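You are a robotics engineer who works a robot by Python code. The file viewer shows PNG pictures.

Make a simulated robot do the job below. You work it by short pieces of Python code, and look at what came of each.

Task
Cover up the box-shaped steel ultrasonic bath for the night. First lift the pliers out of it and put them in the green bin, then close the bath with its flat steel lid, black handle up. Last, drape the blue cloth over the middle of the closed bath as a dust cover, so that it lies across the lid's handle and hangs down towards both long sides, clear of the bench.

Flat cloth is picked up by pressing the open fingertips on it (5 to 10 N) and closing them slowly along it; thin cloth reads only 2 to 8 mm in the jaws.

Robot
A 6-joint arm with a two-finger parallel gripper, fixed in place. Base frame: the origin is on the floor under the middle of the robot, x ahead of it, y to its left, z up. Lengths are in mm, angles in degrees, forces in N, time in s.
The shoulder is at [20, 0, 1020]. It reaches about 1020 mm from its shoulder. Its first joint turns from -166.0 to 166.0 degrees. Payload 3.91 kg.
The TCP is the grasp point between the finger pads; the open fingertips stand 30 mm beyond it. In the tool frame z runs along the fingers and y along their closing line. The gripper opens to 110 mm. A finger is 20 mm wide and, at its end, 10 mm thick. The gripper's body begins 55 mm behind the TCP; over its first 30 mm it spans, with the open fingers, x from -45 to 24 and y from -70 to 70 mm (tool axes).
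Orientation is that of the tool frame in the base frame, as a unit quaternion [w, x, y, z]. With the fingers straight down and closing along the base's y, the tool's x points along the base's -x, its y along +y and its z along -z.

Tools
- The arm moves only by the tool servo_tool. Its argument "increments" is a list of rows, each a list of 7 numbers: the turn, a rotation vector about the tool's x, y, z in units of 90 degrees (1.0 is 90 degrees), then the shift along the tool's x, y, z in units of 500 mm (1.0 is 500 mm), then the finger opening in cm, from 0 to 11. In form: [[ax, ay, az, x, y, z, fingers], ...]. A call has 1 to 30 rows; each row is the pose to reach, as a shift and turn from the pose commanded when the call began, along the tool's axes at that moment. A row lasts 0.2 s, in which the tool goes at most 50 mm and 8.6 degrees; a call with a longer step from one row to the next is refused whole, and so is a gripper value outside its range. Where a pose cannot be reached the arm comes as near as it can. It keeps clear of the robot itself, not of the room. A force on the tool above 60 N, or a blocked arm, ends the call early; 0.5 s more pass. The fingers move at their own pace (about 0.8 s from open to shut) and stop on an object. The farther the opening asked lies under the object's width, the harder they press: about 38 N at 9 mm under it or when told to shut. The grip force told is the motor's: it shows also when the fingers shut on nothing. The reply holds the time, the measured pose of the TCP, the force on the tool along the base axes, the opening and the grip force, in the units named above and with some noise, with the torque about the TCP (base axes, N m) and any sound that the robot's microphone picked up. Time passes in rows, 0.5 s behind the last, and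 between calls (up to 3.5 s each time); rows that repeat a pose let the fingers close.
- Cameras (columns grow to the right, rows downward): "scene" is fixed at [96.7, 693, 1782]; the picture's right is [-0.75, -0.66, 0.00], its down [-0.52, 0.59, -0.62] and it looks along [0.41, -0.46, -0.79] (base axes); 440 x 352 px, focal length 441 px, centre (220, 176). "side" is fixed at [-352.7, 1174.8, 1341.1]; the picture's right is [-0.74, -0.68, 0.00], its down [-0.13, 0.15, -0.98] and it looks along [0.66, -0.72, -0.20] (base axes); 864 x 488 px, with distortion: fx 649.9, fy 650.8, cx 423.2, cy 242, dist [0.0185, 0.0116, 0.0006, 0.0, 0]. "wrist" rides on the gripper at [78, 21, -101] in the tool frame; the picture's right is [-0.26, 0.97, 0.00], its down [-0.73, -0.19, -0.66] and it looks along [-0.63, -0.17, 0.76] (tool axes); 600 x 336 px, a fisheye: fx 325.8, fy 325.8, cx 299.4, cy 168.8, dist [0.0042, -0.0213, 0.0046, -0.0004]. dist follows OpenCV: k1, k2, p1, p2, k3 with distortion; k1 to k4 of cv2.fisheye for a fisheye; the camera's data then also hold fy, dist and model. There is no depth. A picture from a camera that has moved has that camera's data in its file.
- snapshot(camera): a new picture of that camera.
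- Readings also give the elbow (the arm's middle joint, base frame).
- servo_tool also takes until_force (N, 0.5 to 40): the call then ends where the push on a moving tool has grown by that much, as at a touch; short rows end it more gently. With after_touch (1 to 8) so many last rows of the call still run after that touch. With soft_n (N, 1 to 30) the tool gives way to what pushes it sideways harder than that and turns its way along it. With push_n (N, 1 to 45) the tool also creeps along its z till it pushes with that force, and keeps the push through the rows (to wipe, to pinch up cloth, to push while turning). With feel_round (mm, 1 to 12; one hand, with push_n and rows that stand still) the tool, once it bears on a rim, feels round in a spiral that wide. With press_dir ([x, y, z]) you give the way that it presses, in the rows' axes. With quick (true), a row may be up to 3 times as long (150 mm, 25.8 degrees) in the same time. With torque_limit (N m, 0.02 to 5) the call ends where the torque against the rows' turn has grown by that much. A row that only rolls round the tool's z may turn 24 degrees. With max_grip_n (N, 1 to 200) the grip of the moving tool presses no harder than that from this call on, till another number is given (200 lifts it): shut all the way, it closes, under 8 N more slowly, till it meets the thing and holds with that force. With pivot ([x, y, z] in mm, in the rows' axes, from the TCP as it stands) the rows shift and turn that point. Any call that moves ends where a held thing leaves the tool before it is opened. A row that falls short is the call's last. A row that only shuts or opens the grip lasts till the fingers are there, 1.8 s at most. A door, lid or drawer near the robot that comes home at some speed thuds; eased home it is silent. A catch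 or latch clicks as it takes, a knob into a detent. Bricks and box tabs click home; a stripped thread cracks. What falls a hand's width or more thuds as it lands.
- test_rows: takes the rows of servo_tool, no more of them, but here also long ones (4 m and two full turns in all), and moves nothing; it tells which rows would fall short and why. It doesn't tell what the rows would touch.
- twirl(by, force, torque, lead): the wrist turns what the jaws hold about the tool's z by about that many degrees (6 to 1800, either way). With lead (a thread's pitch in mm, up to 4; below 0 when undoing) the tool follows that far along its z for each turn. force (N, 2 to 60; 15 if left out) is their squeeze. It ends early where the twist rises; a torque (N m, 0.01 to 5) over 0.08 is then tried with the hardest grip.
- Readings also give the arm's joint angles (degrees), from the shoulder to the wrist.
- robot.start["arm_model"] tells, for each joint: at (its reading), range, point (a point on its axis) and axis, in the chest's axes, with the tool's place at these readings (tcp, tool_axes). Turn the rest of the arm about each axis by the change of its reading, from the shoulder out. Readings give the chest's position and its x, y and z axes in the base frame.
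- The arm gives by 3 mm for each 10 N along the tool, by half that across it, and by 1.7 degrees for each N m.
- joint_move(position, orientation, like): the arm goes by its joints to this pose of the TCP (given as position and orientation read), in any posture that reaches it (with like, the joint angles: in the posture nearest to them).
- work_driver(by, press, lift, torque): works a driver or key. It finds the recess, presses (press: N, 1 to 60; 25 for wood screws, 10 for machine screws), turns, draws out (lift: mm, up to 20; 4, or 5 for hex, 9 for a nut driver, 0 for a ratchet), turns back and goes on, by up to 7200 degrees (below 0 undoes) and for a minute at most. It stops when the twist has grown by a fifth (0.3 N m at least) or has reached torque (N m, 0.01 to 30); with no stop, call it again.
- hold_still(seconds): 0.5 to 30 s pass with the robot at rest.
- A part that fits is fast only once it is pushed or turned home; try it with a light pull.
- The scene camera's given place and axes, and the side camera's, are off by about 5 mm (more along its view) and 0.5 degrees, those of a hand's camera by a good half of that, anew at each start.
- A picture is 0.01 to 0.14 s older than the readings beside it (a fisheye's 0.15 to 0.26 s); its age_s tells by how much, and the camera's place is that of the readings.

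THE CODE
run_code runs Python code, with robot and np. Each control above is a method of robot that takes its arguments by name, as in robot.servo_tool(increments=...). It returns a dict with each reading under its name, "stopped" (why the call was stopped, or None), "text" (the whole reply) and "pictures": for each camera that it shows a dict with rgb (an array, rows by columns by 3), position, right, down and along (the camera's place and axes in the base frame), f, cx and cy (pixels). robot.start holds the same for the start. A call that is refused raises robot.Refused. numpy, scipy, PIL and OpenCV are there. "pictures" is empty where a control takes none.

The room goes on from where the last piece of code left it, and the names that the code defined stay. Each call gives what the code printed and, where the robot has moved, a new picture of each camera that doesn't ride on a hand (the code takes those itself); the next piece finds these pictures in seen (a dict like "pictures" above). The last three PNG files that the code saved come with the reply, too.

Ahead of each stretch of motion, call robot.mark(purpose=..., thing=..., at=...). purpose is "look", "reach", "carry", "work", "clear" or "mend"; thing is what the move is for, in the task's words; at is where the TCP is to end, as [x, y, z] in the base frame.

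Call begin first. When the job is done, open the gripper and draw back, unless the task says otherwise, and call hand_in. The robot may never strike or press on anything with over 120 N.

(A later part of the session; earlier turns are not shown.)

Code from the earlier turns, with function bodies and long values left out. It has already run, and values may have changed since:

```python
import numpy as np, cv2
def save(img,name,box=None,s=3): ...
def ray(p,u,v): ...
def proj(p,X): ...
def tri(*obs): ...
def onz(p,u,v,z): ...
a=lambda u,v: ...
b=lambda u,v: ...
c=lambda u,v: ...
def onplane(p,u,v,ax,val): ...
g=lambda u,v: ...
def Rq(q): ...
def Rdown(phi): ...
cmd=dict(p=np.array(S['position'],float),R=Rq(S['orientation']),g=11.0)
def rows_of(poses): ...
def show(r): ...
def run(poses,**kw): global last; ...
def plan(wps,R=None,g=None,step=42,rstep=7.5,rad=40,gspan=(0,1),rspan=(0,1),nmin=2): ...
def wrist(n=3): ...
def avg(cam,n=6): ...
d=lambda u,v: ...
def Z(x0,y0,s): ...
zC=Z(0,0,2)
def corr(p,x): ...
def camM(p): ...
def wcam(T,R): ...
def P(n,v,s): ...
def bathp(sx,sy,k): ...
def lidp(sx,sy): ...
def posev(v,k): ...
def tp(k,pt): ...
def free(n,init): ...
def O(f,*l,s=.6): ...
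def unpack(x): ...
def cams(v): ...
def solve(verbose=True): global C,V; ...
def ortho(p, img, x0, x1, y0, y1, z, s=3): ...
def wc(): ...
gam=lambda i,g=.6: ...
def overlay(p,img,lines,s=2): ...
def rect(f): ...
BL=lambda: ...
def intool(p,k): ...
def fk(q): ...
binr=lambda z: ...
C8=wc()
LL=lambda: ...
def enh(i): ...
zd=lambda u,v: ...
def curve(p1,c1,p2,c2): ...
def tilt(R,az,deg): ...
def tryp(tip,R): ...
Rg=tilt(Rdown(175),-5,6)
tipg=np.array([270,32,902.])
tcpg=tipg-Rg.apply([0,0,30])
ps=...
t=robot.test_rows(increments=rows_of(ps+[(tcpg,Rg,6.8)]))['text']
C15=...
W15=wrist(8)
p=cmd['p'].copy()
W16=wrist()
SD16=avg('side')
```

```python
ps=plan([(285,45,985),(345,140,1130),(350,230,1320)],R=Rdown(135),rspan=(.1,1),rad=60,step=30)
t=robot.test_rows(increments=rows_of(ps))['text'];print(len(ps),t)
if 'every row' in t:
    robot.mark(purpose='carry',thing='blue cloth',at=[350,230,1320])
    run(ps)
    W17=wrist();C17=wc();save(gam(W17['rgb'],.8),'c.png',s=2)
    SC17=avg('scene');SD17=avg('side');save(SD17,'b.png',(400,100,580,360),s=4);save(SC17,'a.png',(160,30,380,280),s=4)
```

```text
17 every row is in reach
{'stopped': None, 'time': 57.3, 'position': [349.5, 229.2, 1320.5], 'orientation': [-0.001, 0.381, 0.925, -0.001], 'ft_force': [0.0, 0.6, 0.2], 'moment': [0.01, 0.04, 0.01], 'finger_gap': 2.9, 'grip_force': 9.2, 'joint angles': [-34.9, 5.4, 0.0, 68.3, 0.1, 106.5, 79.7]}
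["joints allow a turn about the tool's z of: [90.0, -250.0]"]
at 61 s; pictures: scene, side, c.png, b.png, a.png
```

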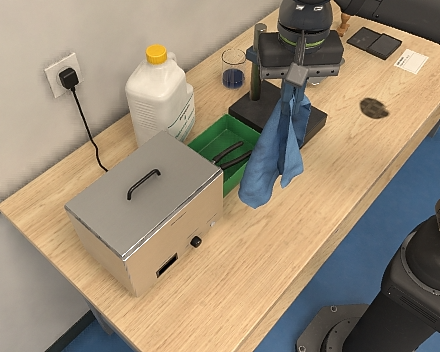

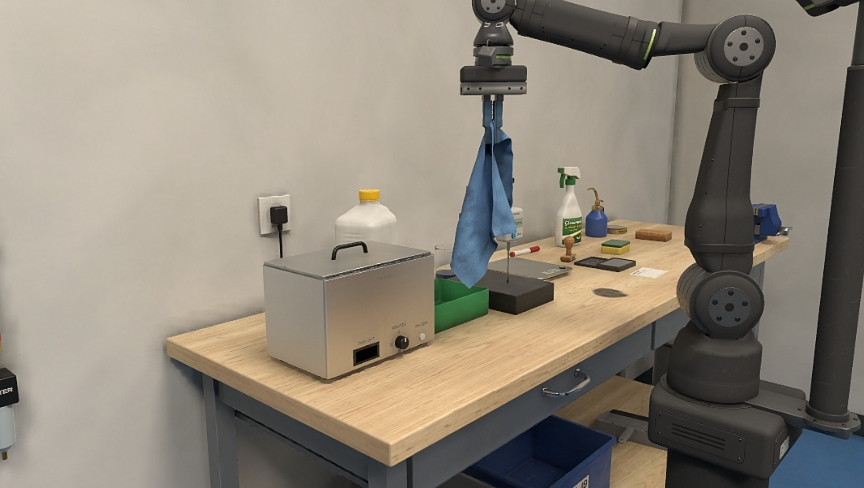

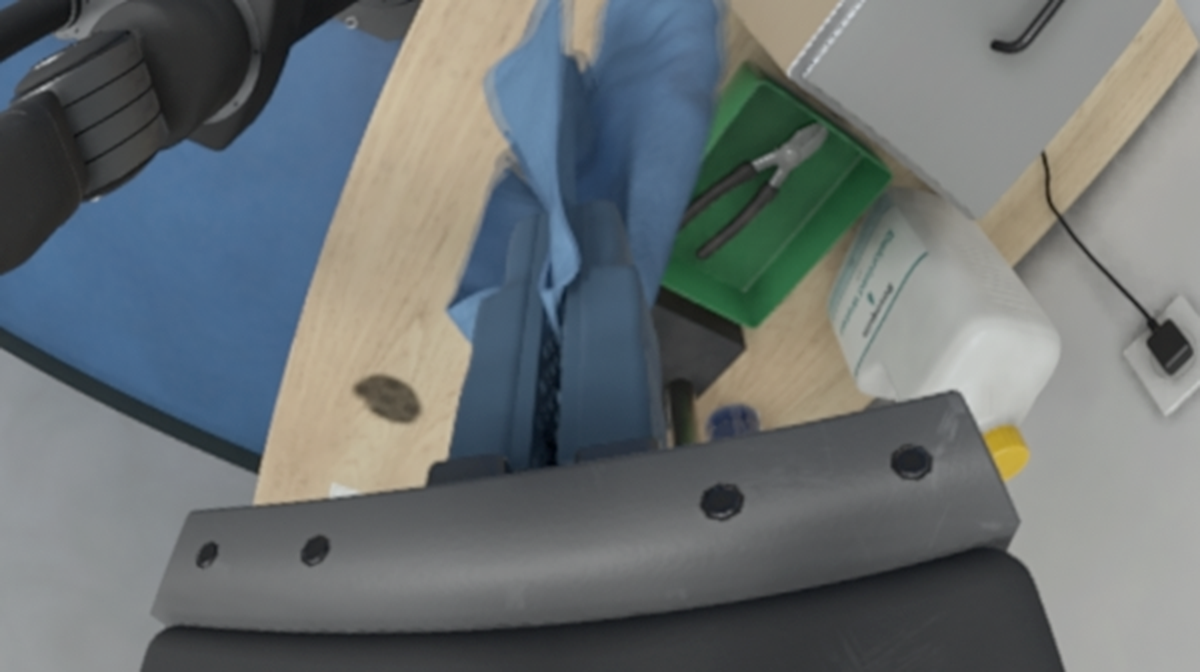

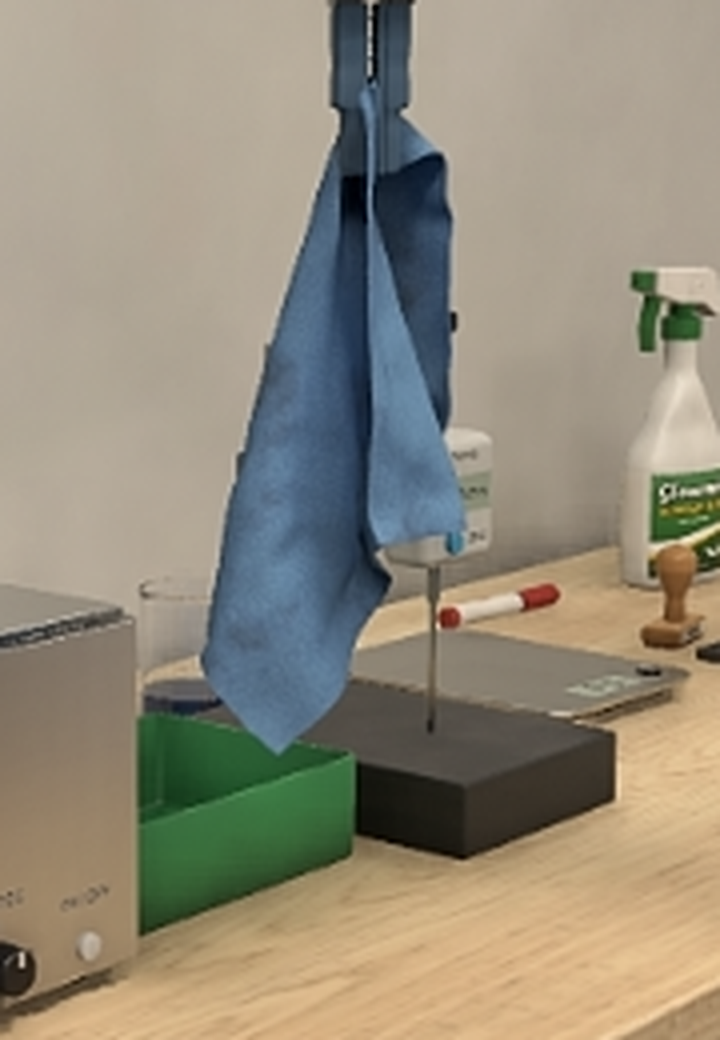

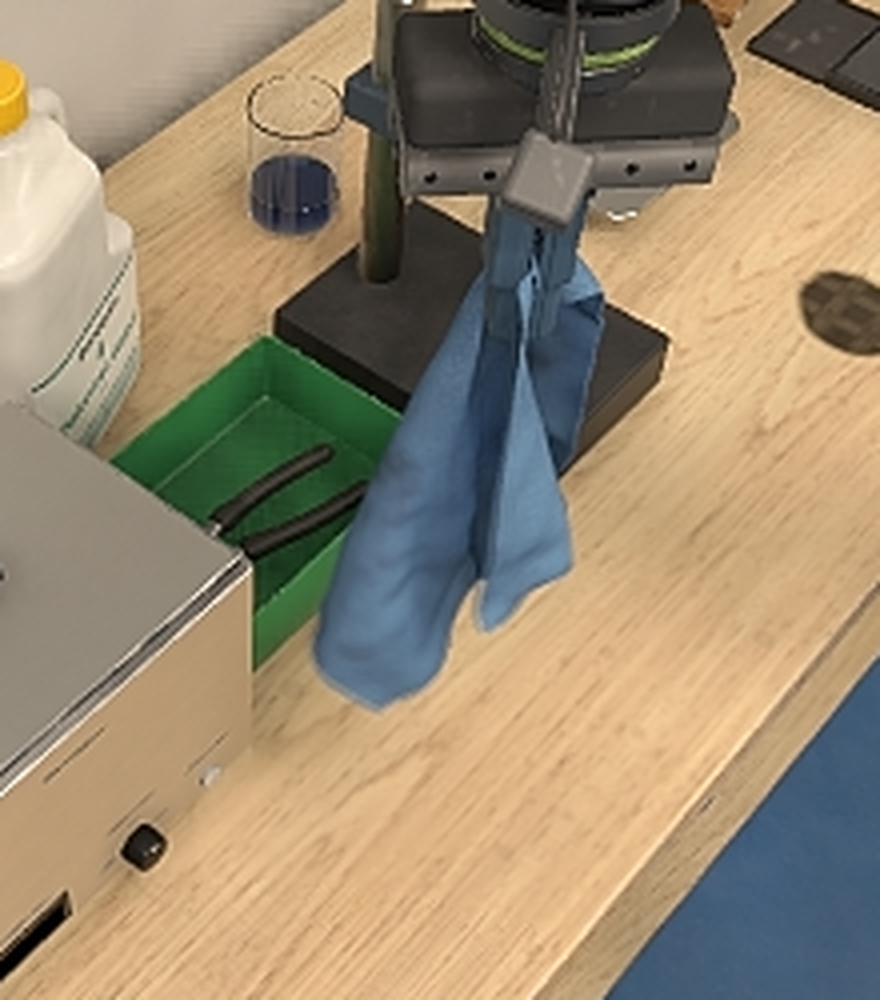

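```python
SC17=avg('scene',3);SD17=avg('side',3);W17=wrist(2)
ya=Z(160,30,4);yb=Z(400,100,4)
tip=cmd['p']+[0,0,-30]
for n,u,v in[('C',(378,712),(279,755)),('foldL',(314,660),(201,660)),('A',(571,568),(467,535)),('foldA',(485,632),(378,545)),('valley',(478,582),(391,585)),('shoulder',(604,295),(444,155))]:
    X,e=tri((C['sc'],*ya(*u)),(C['sd'],*yb(*v)));print(n,X,e,cmd['R'].inv().apply(X-tip).round(),(proj(C17,X)[0]*2).round())
save(enh(SD17[110:300,435:535].copy()),'b.png',s=6);save(enh(SC17[80:220,225:325].copy()),'a.png',s=8);save(enh(W17['rgb'][:200,200:400].copy()),'c.png',s=5)
```

```text
C [ 371.1  265.5 1024.3] [0.8, 0.8] [ 10.  40. 266.] [650. -26.]
foldL [ 398.3  287.8 1069. ] [0.1, 0.1] [  7.  75. 221.] [722. -19.]
A [ 317.   197.  1123.8] [1.0, 1.0] [  0. -47. 166.] [490.  75.]
foldA [ 324.1  256.  1126.7] [1.3, 1.3] [ 37.   0. 163.] [564. -24.]
valley [ 352.4  212.3 1097.8] [4.4, 4.4] [-14. -11. 192.] [573.  66.]
shoulder [ 328.8  203.  1295.4] [0.6, 0.6] [ -4. -34.  -5.] [447. 299.]
at 61 s; pictures: b.png, a.png, c.png
```

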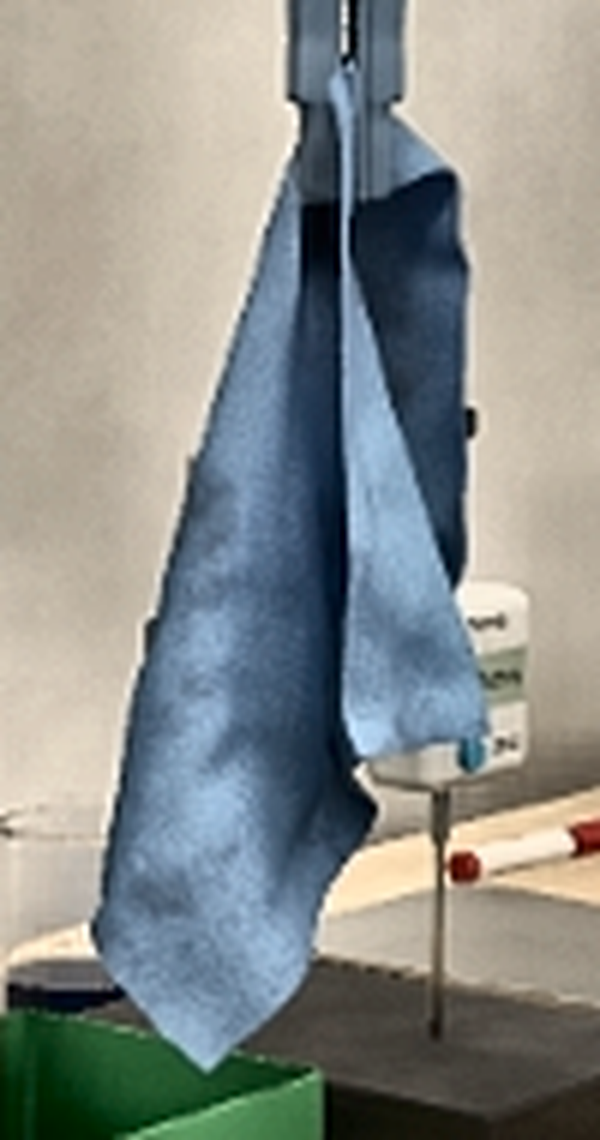

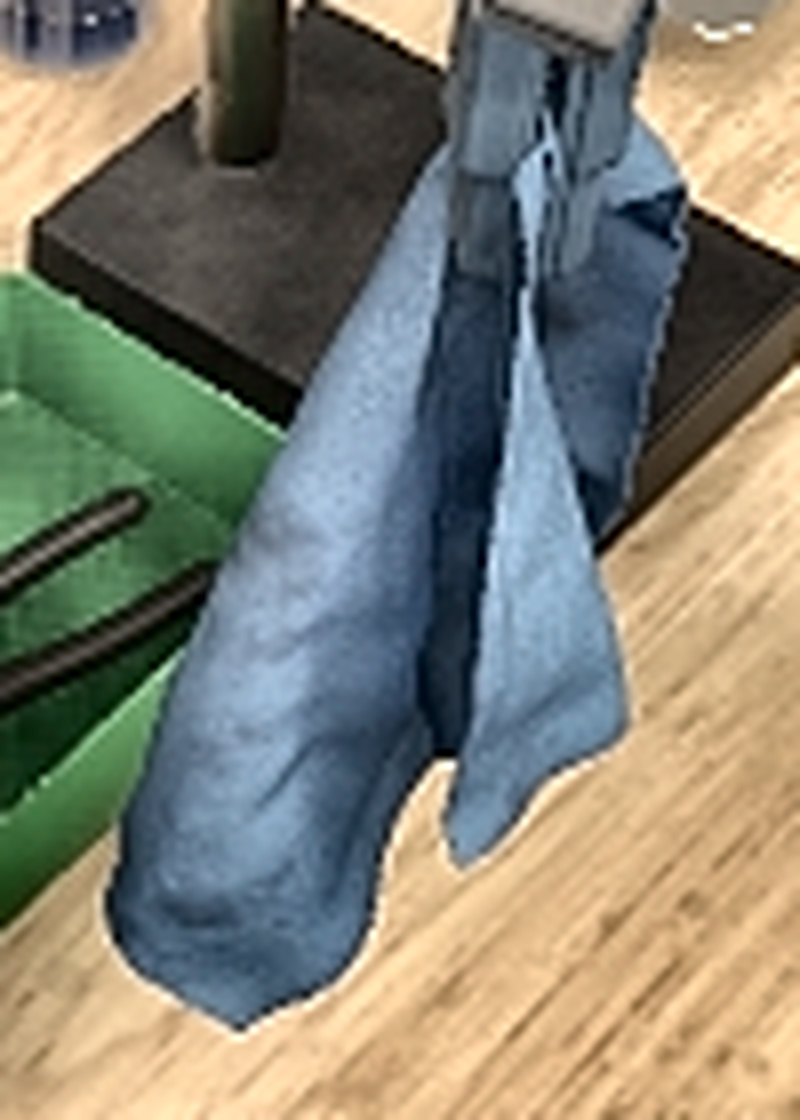

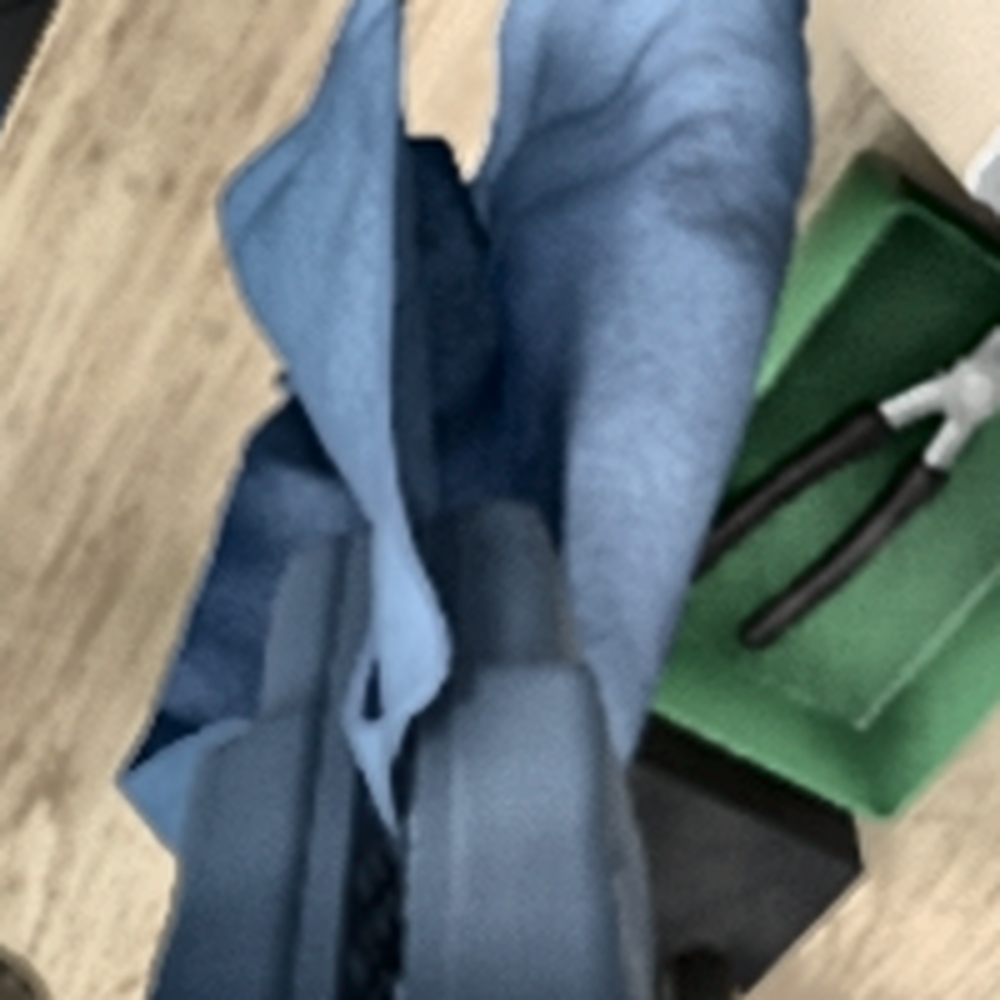

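```python
Rl=tilt(Rdown(180),180,8)
T=lambda x,y,z,R=None:np.array([x,y,z],float)-(R or Rl).apply([0,0,30])
full=plan([T(385,386,1265),T(470,386,1222),T(560,386,1160),T(620,386,1125),T(660,386,1095),T(668,386,1070)],R=Rl,rspan=(0,.3),rad=50,step=40)
t=robot.test_rows(increments=rows_of(full))['text'];print(len(full),t)
if 'every row' in t:
    robot.mark(purpose='carry',thing='blue cloth',at=[float(x) for x in T(555,386,1163).round()])
    run(plan([T(385,386,1265),T(470,386,1222),T(555,386,1163)],R=Rl,rspan=(0,.42),rad=40,step=18))
    W18=wrist();C18=wc();save(gam(W18['rgb'],.8),'c.png',s=2)
    SC18=avg('scene',3);SD18=avg('side',3);save(SD18,'b.png',(250,150,460,385),s=5);save(SC18,'a.png',(50,100,240,300),s=5)
```

```text
23 every row is in reach
{'stopped': None, 'time': 65.9, 'position': [550.2, 387.0, 1193.1], 'orientation': [0.071, 0.001, 0.997, 0.0], 'ft_force': [0.2, -0.4, -0.1], 'moment': [0.03, 0.01, 0.0], 'finger_gap': 2.9, 'grip_force': 9.4, 'joint angles': [-37.6, 37.6, 0.0, 44.5, -4.8, 91.4, 37.2]}
["joints allow a turn about the tool's z of: [130.0, -210.0]"]
at 66 s; pictures: scene, side, c.png, b.png, a.png
```

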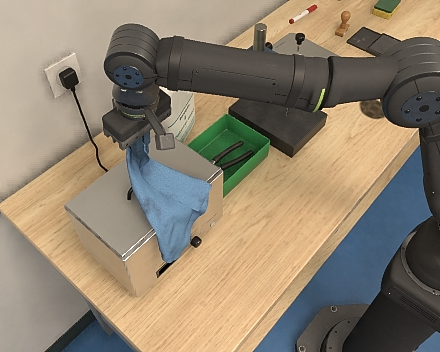

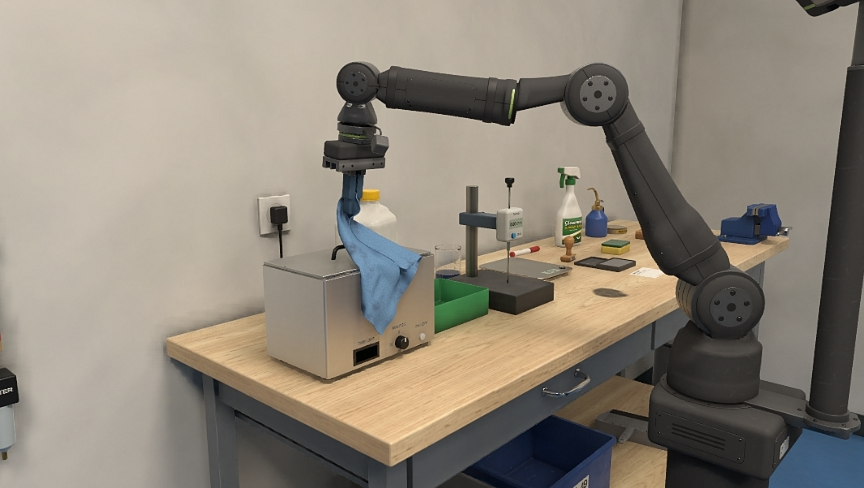

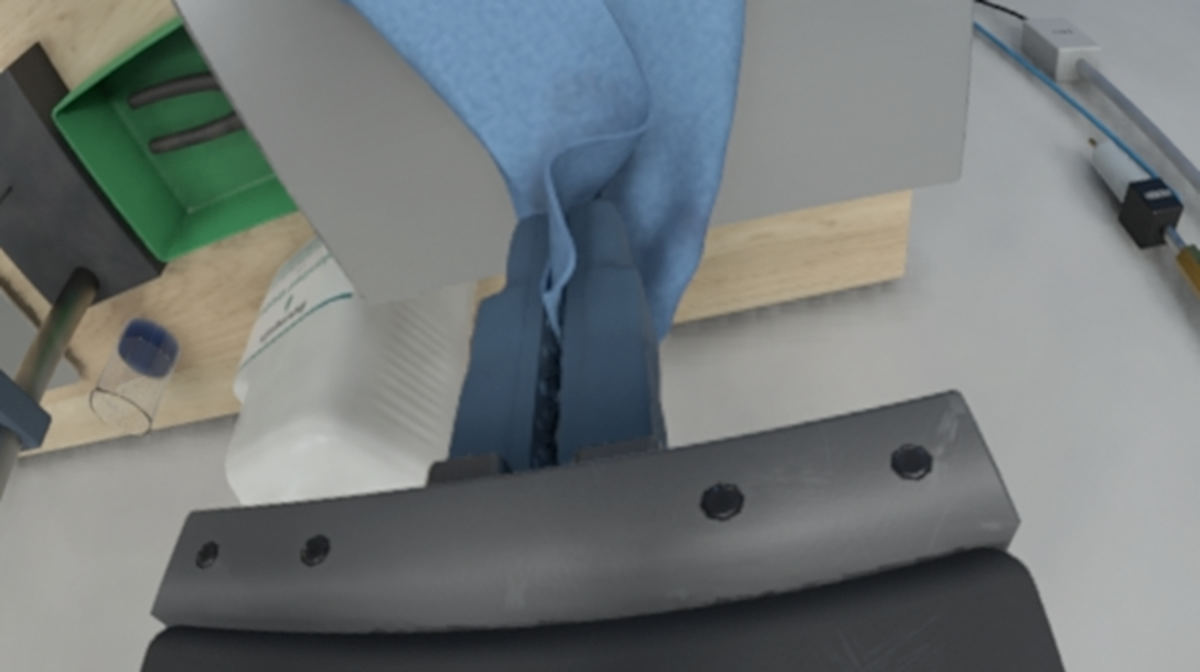

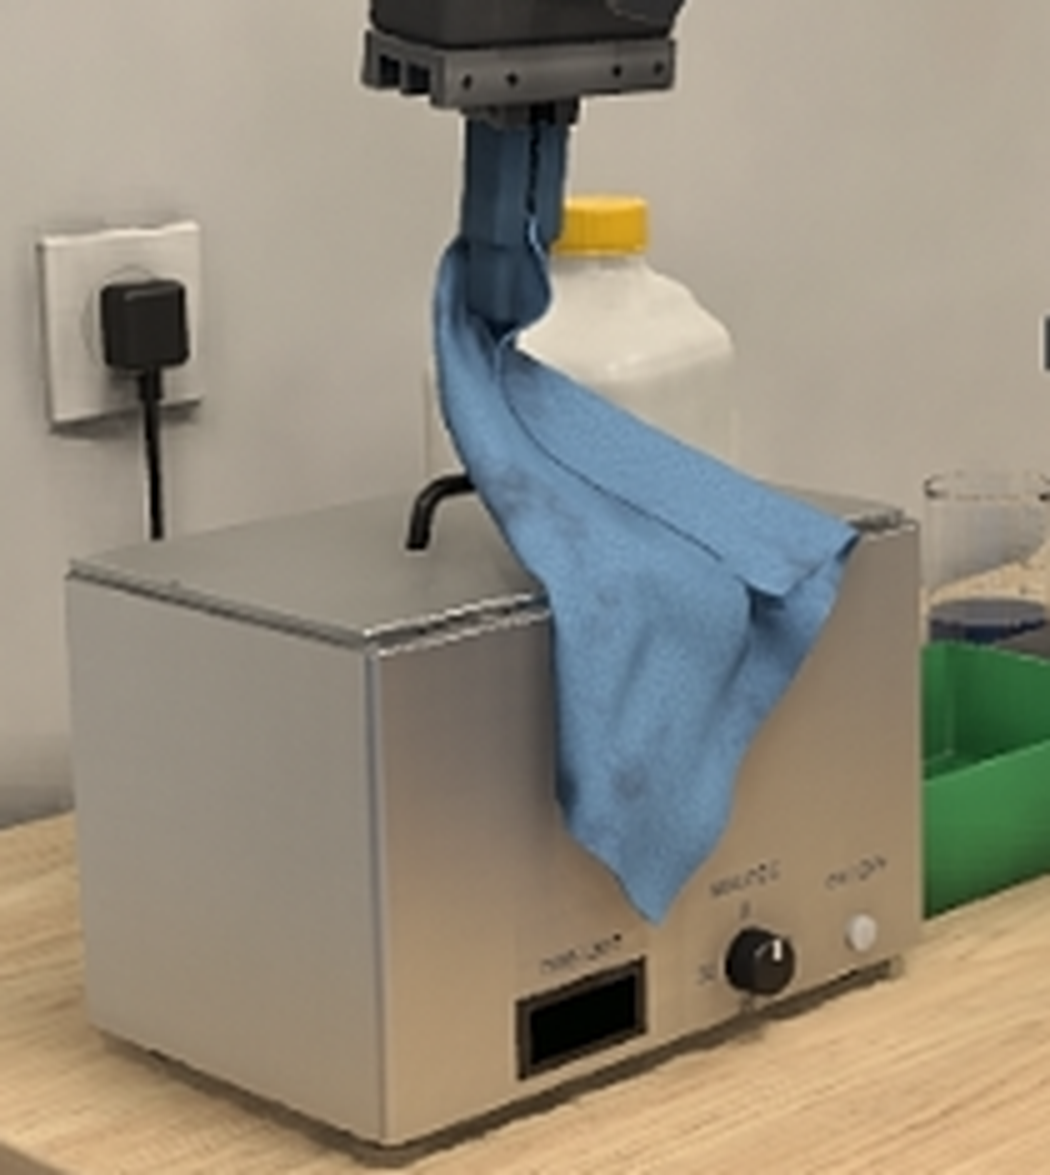

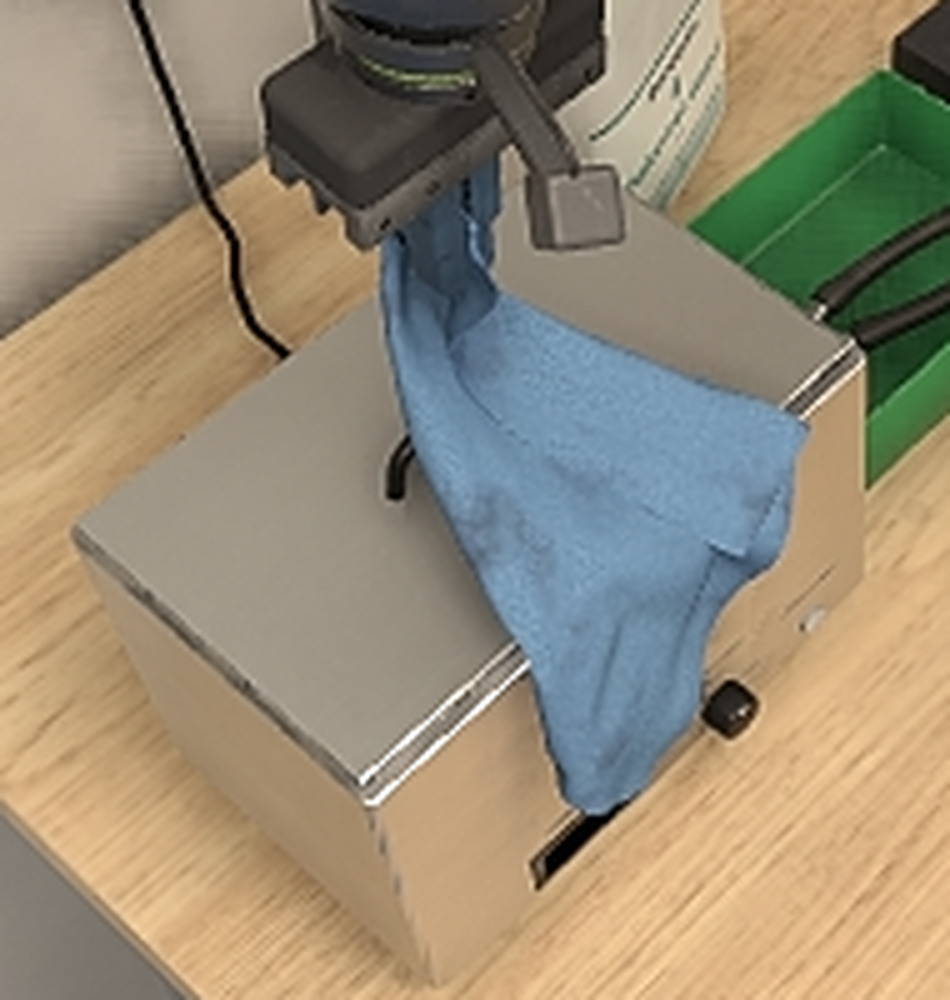

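```python
ya=Z(50,100,5);yb=Z(250,150,5)
print(tri((C['sc'],*ya(600,815)),(C['sd'],*yb(657,927))),onz(C['sc'],*ya(528,660),1078),onz(C['sc'],*ya(805,425),1080))
robot.mark(purpose='carry',thing='blue cloth',at=[float(x) for x in T(658,402,1108).round()])
run(plan([T(615,402,1135),T(658,402,1108)],rad=30,step=12))
W19=wrist();C19=wc();save(gam(W19['rgb'],.8),'c.png',s=2)
SC19=avg('scene',3);SD19=avg('side',3);save(SD19,'b.png',(250,150,460,385),s=5);save(SC19,'a.png',(50,100,240,300),s=5)
```

```text
(array([431.2, 445.2, 968.7]), [8.8, 8.8]) [ 455.9  456.9 1078. ] [ 450.   311.4 1080. ]
{'stopped': None, 'time': 69.2, 'position': [652.9, 403.7, 1138.5], 'orientation': [0.071, 0.001, 0.997, 0.0], 'ft_force': [-0.9, -0.1, -0.3], 'moment': [-0.05, 0.0, 0.02], 'finger_gap': 2.9, 'grip_force': 9.2, 'joint angles': [-33.8, 55.6, 0.0, 21.5, -4.4, 96.1, 33.1]}
["joints allow a turn about the tool's z of: [140.0, -200.0]"]
at 69 s; pictures: scene, side, c.png, b.png, a.png
```

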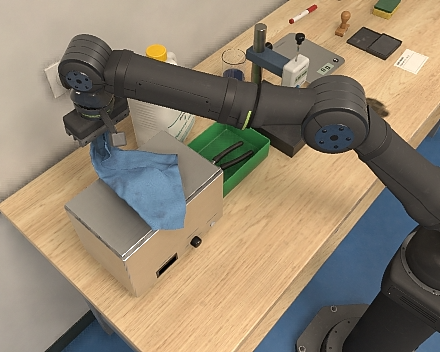

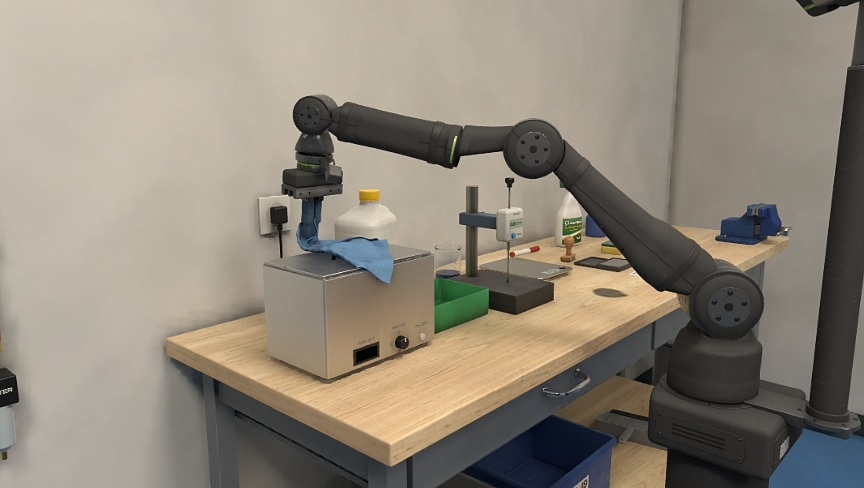

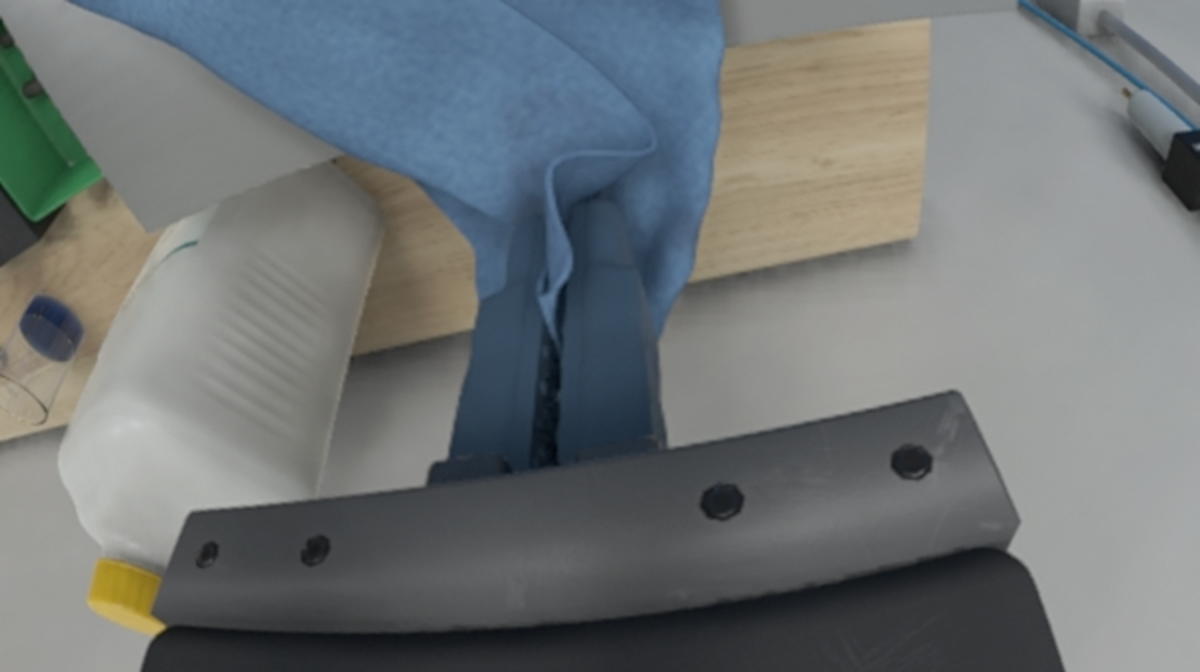

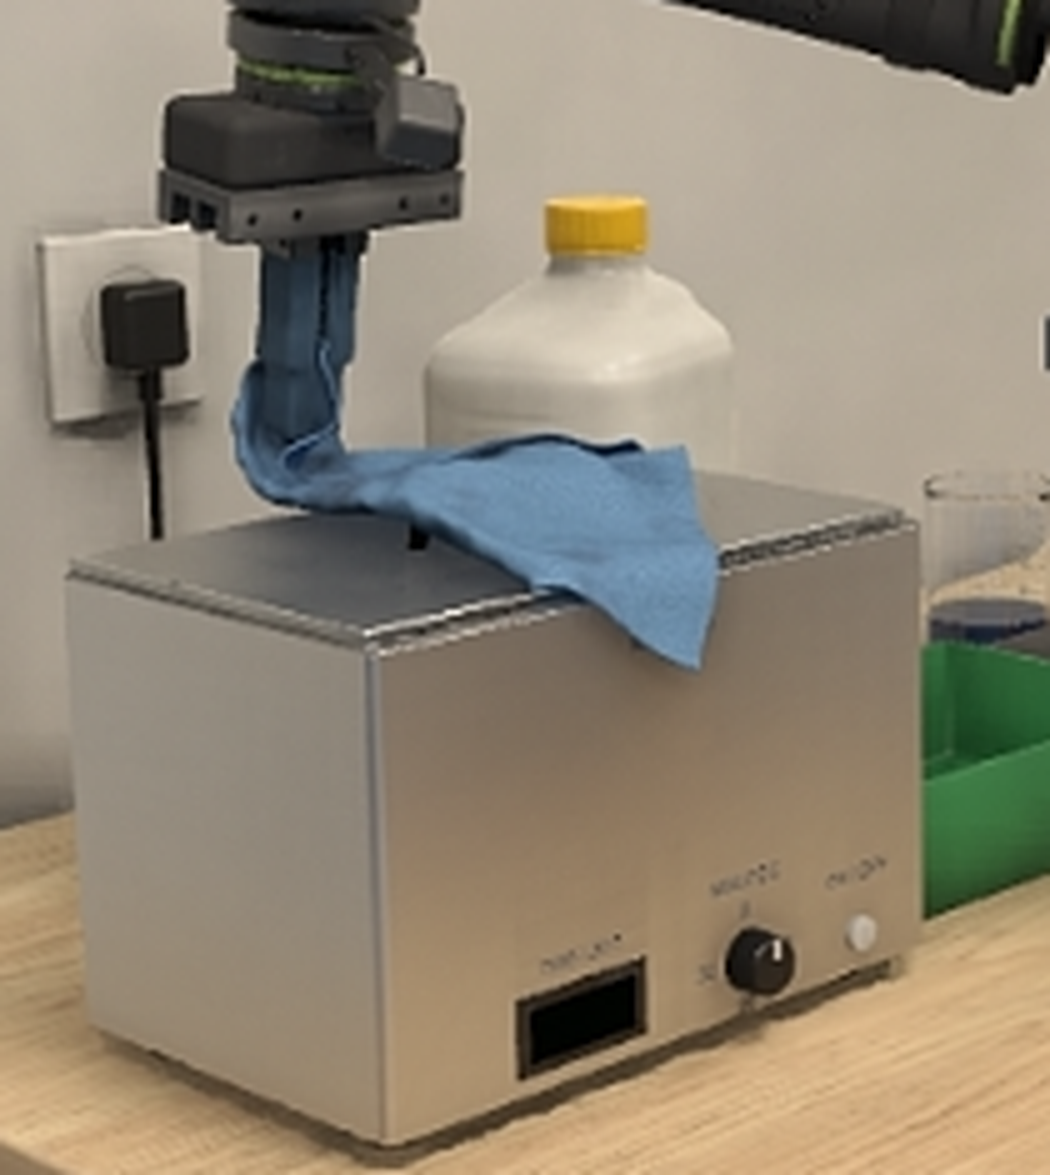

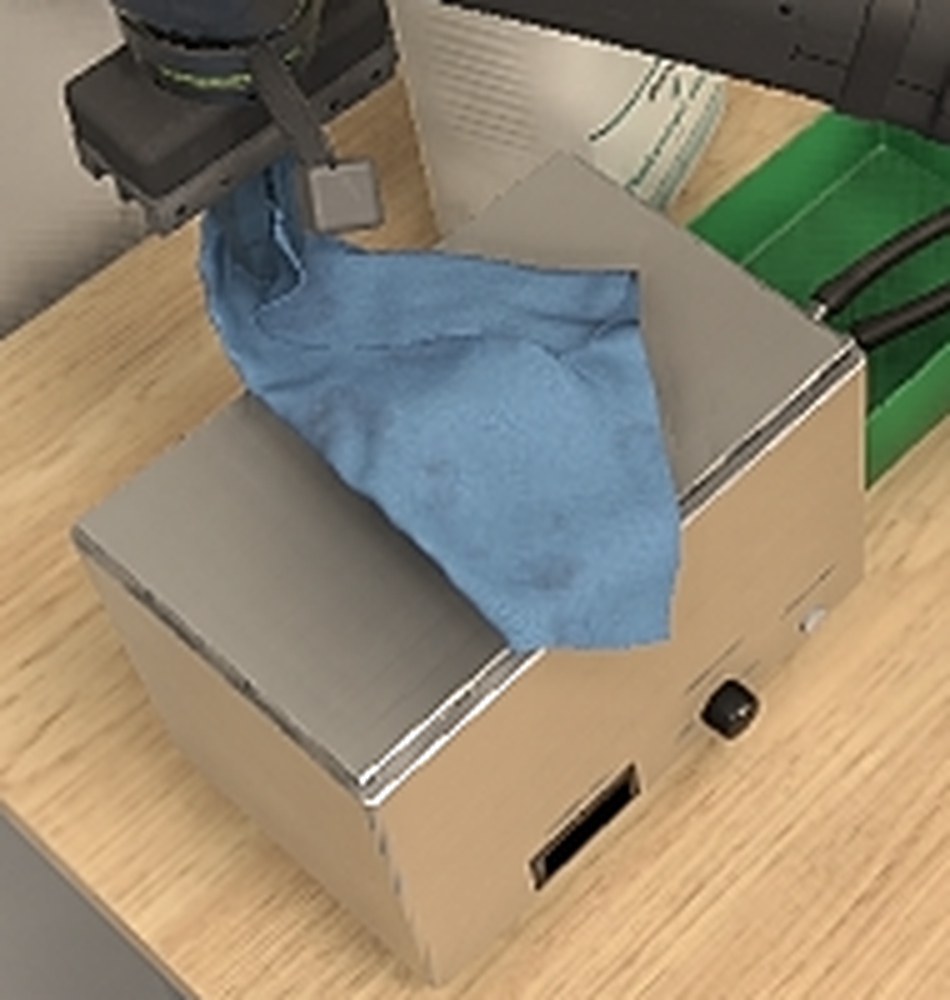

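```python
robot.mark(purpose='carry',thing='blue cloth',at=[float(x) for x in T(651,402,1078).round()])
run(plan([T(651,402,1078)],step=9))
robot.mark(purpose='clear',thing='blue cloth',at=[float(x) for x in T(651,402,1078).round()])
run([(cmd['p'],Rl,4.5)]*3)
W20=wrist();C20=wc();save(gam(W20['rgb'],.8),'c.png',s=2)
SC20=avg('scene',3);SD20=avg('side',3);save(SD20,'b.png',(250,150,460,385),s=5);save(SC20,'a.png',(50,100,240,300),s=5)
```

```text
{'stopped': None, 'time': 70.6, 'position': [645.4, 401.1, 1108.2], 'orientation': [0.072, 0.001, 0.997, 0.0], 'ft_force': [-0.2, -0.2, 0.6], 'moment': [0.02, 0.03, -0.01], 'finger_gap': 2.9, 'grip_force': 9.9, 'joint angles': [-33.9, 53.2, 0.0, 30.2, -4.4, 89.7, 33.7]}
["joints allow a turn about the tool's z of: [130.0, -200.0]"]
{'stopped': None, 'time': 72.0, 'position': [645.5, 401.0, 1108.3], 'orientation': [0.072, 0.001, 0.997, 0.0], 'ft_force': [-0.3, 0.3, -0.5], 'moment': [0.0, -0.02, -0.01], 'finger_gap': 45.3, 'grip_force': 0.1, 'joint angles': [-33.9, 53.2, 0.0, 30.2, -4.4, 89.7, 33.7]}
['mean force: [0.16, 0.31, 0.02]', "joints allow a turn about the tool's z of: [130.0, -200.0]"]
at 73 s; pictures: scene, side, c.png, b.png, a.png
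```

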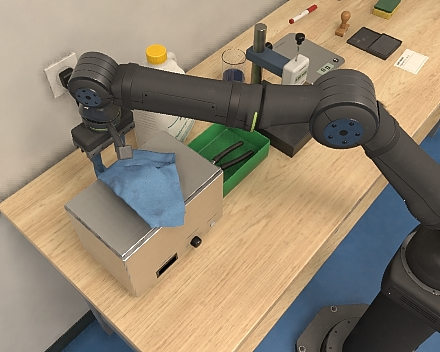

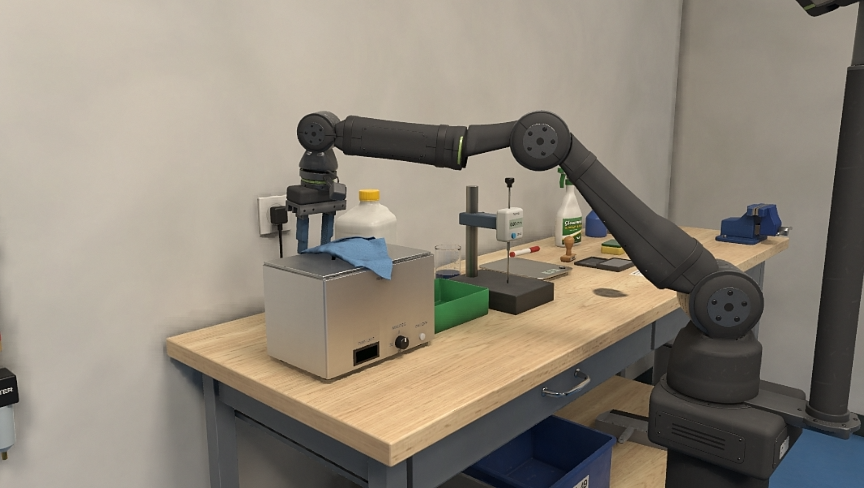

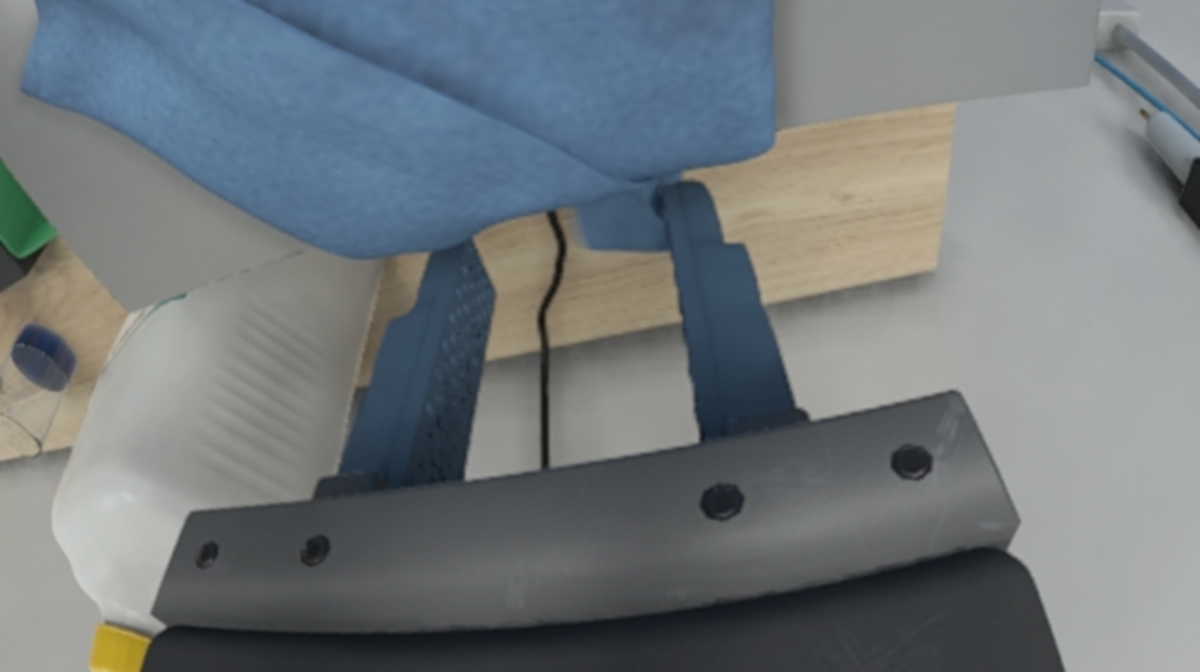

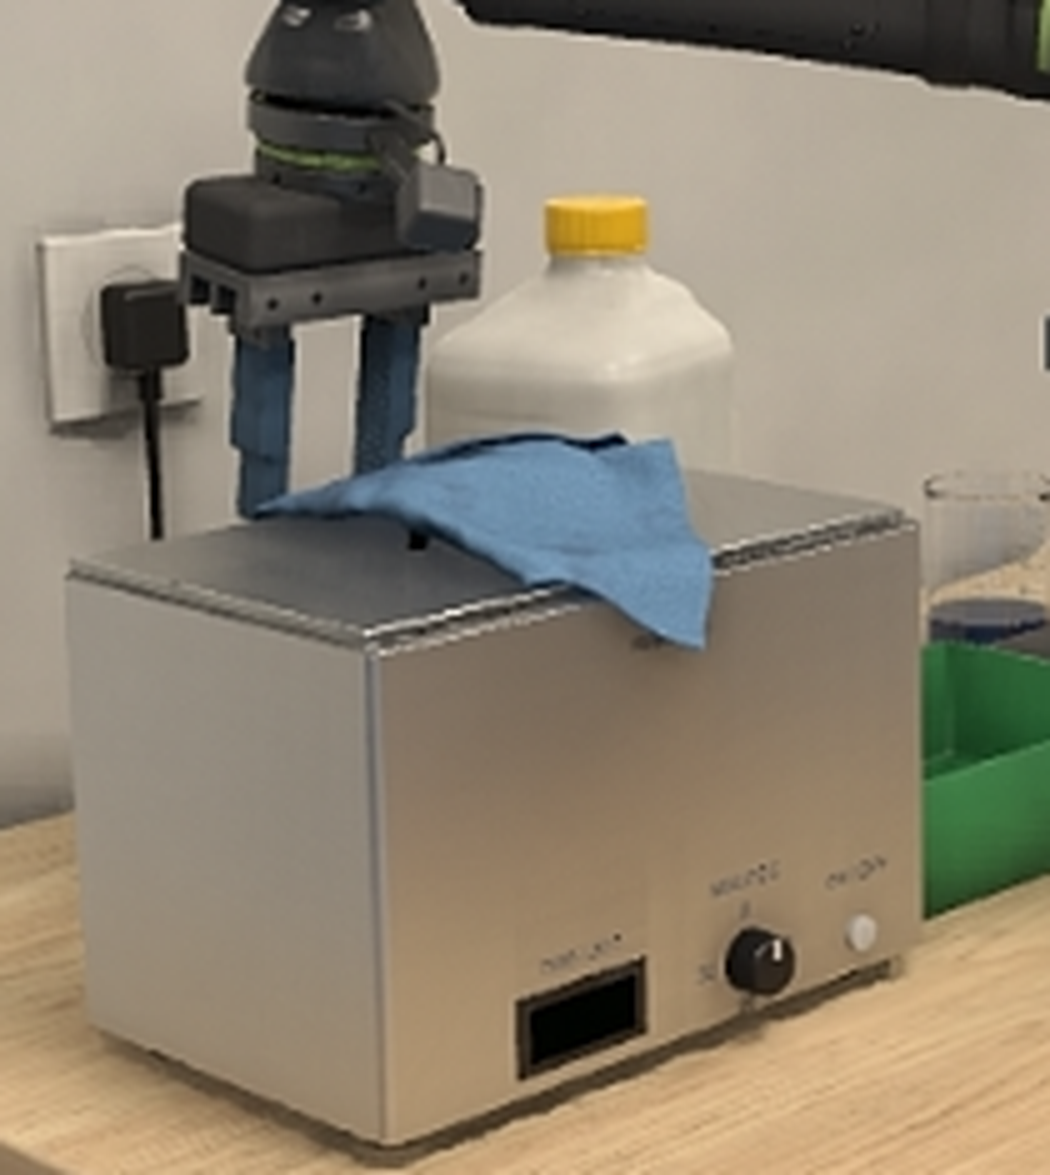

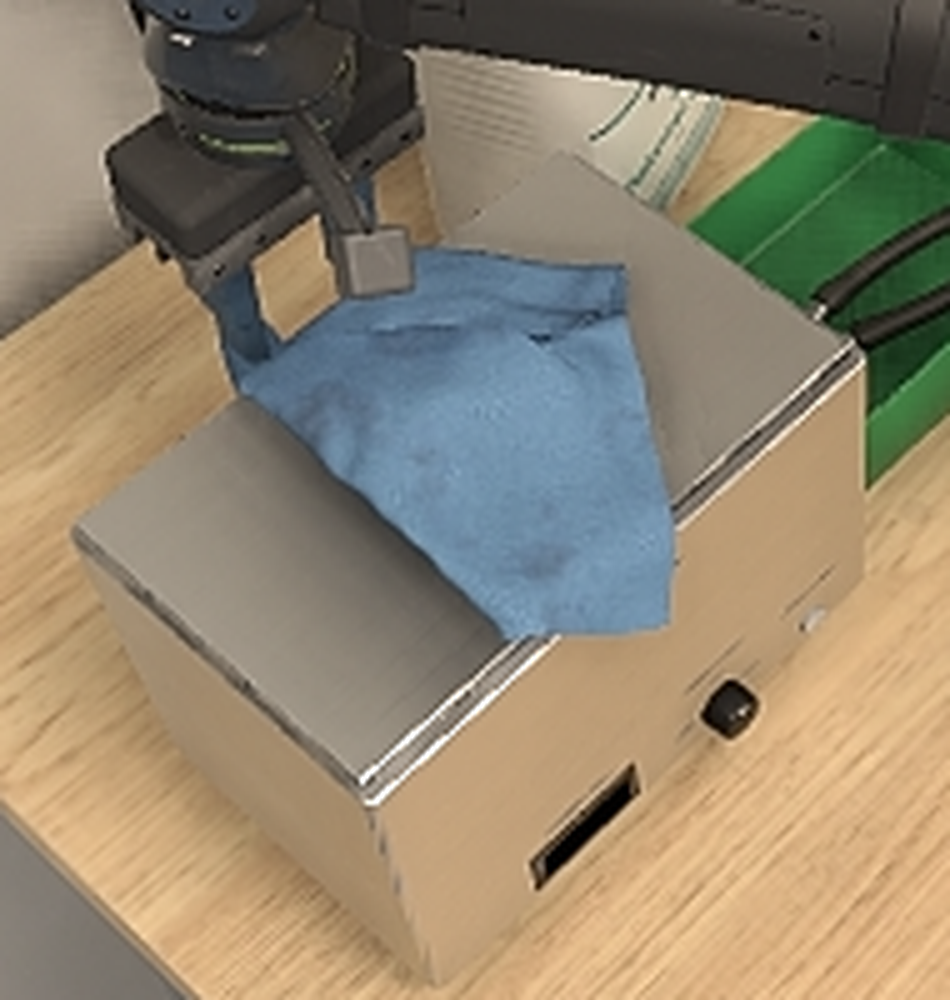

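```python
W20=wrist();C20=wc()
ps=plan([T(655,402,1130),T(640,402,1170)],rad=20,step=25)
t=robot.test_rows(increments=rows_of(ps))['text'];print(len(ps),t)
if 'every row' in t:
    robot.mark(purpose='clear',thing='blue cloth',at=[float(x) for x in ps[-1][0].round()])
    run(ps)
W21=wrist();C21=wc();save(np.vstack([gam(W20['rgb'],.8),gam(W21['rgb'],.8)]),'c.png',s=2)
SC21=avg('scene',3);SD21=avg('side',3);save(SD21,'b.png',(250,150,460,385),s=5);save(SC21,'a.png',(50,100,240,300),s=5)
print(tri((C['sc'],*ya(668,628)),(C['sd'],*yb(704,651))))
```

```text
6 every row is in reach
{'stopped': None, 'time': 75.0, 'position': [635.5, 401.7, 1201.3], 'orientation': [0.071, 0.001, 0.997, 0.0], 'ft_force': [-0.2, -0.3, -0.4], 'moment': [-0.02, -0.01, 0.0], 'finger_gap': 45.3, 'grip_force': 0.0, 'joint angles': [-34.4, 55.5, 0.0, 12.7, -4.7, 105.0, 33.0]}
["joints allow a turn about the tool's z of: [140.0, -200.0]"]
(array([ 436.1,  404.4, 1056.9]), [0.8, 0.8])
at 75 s; pictures: scene, side, c.png, b.png, a.png
```

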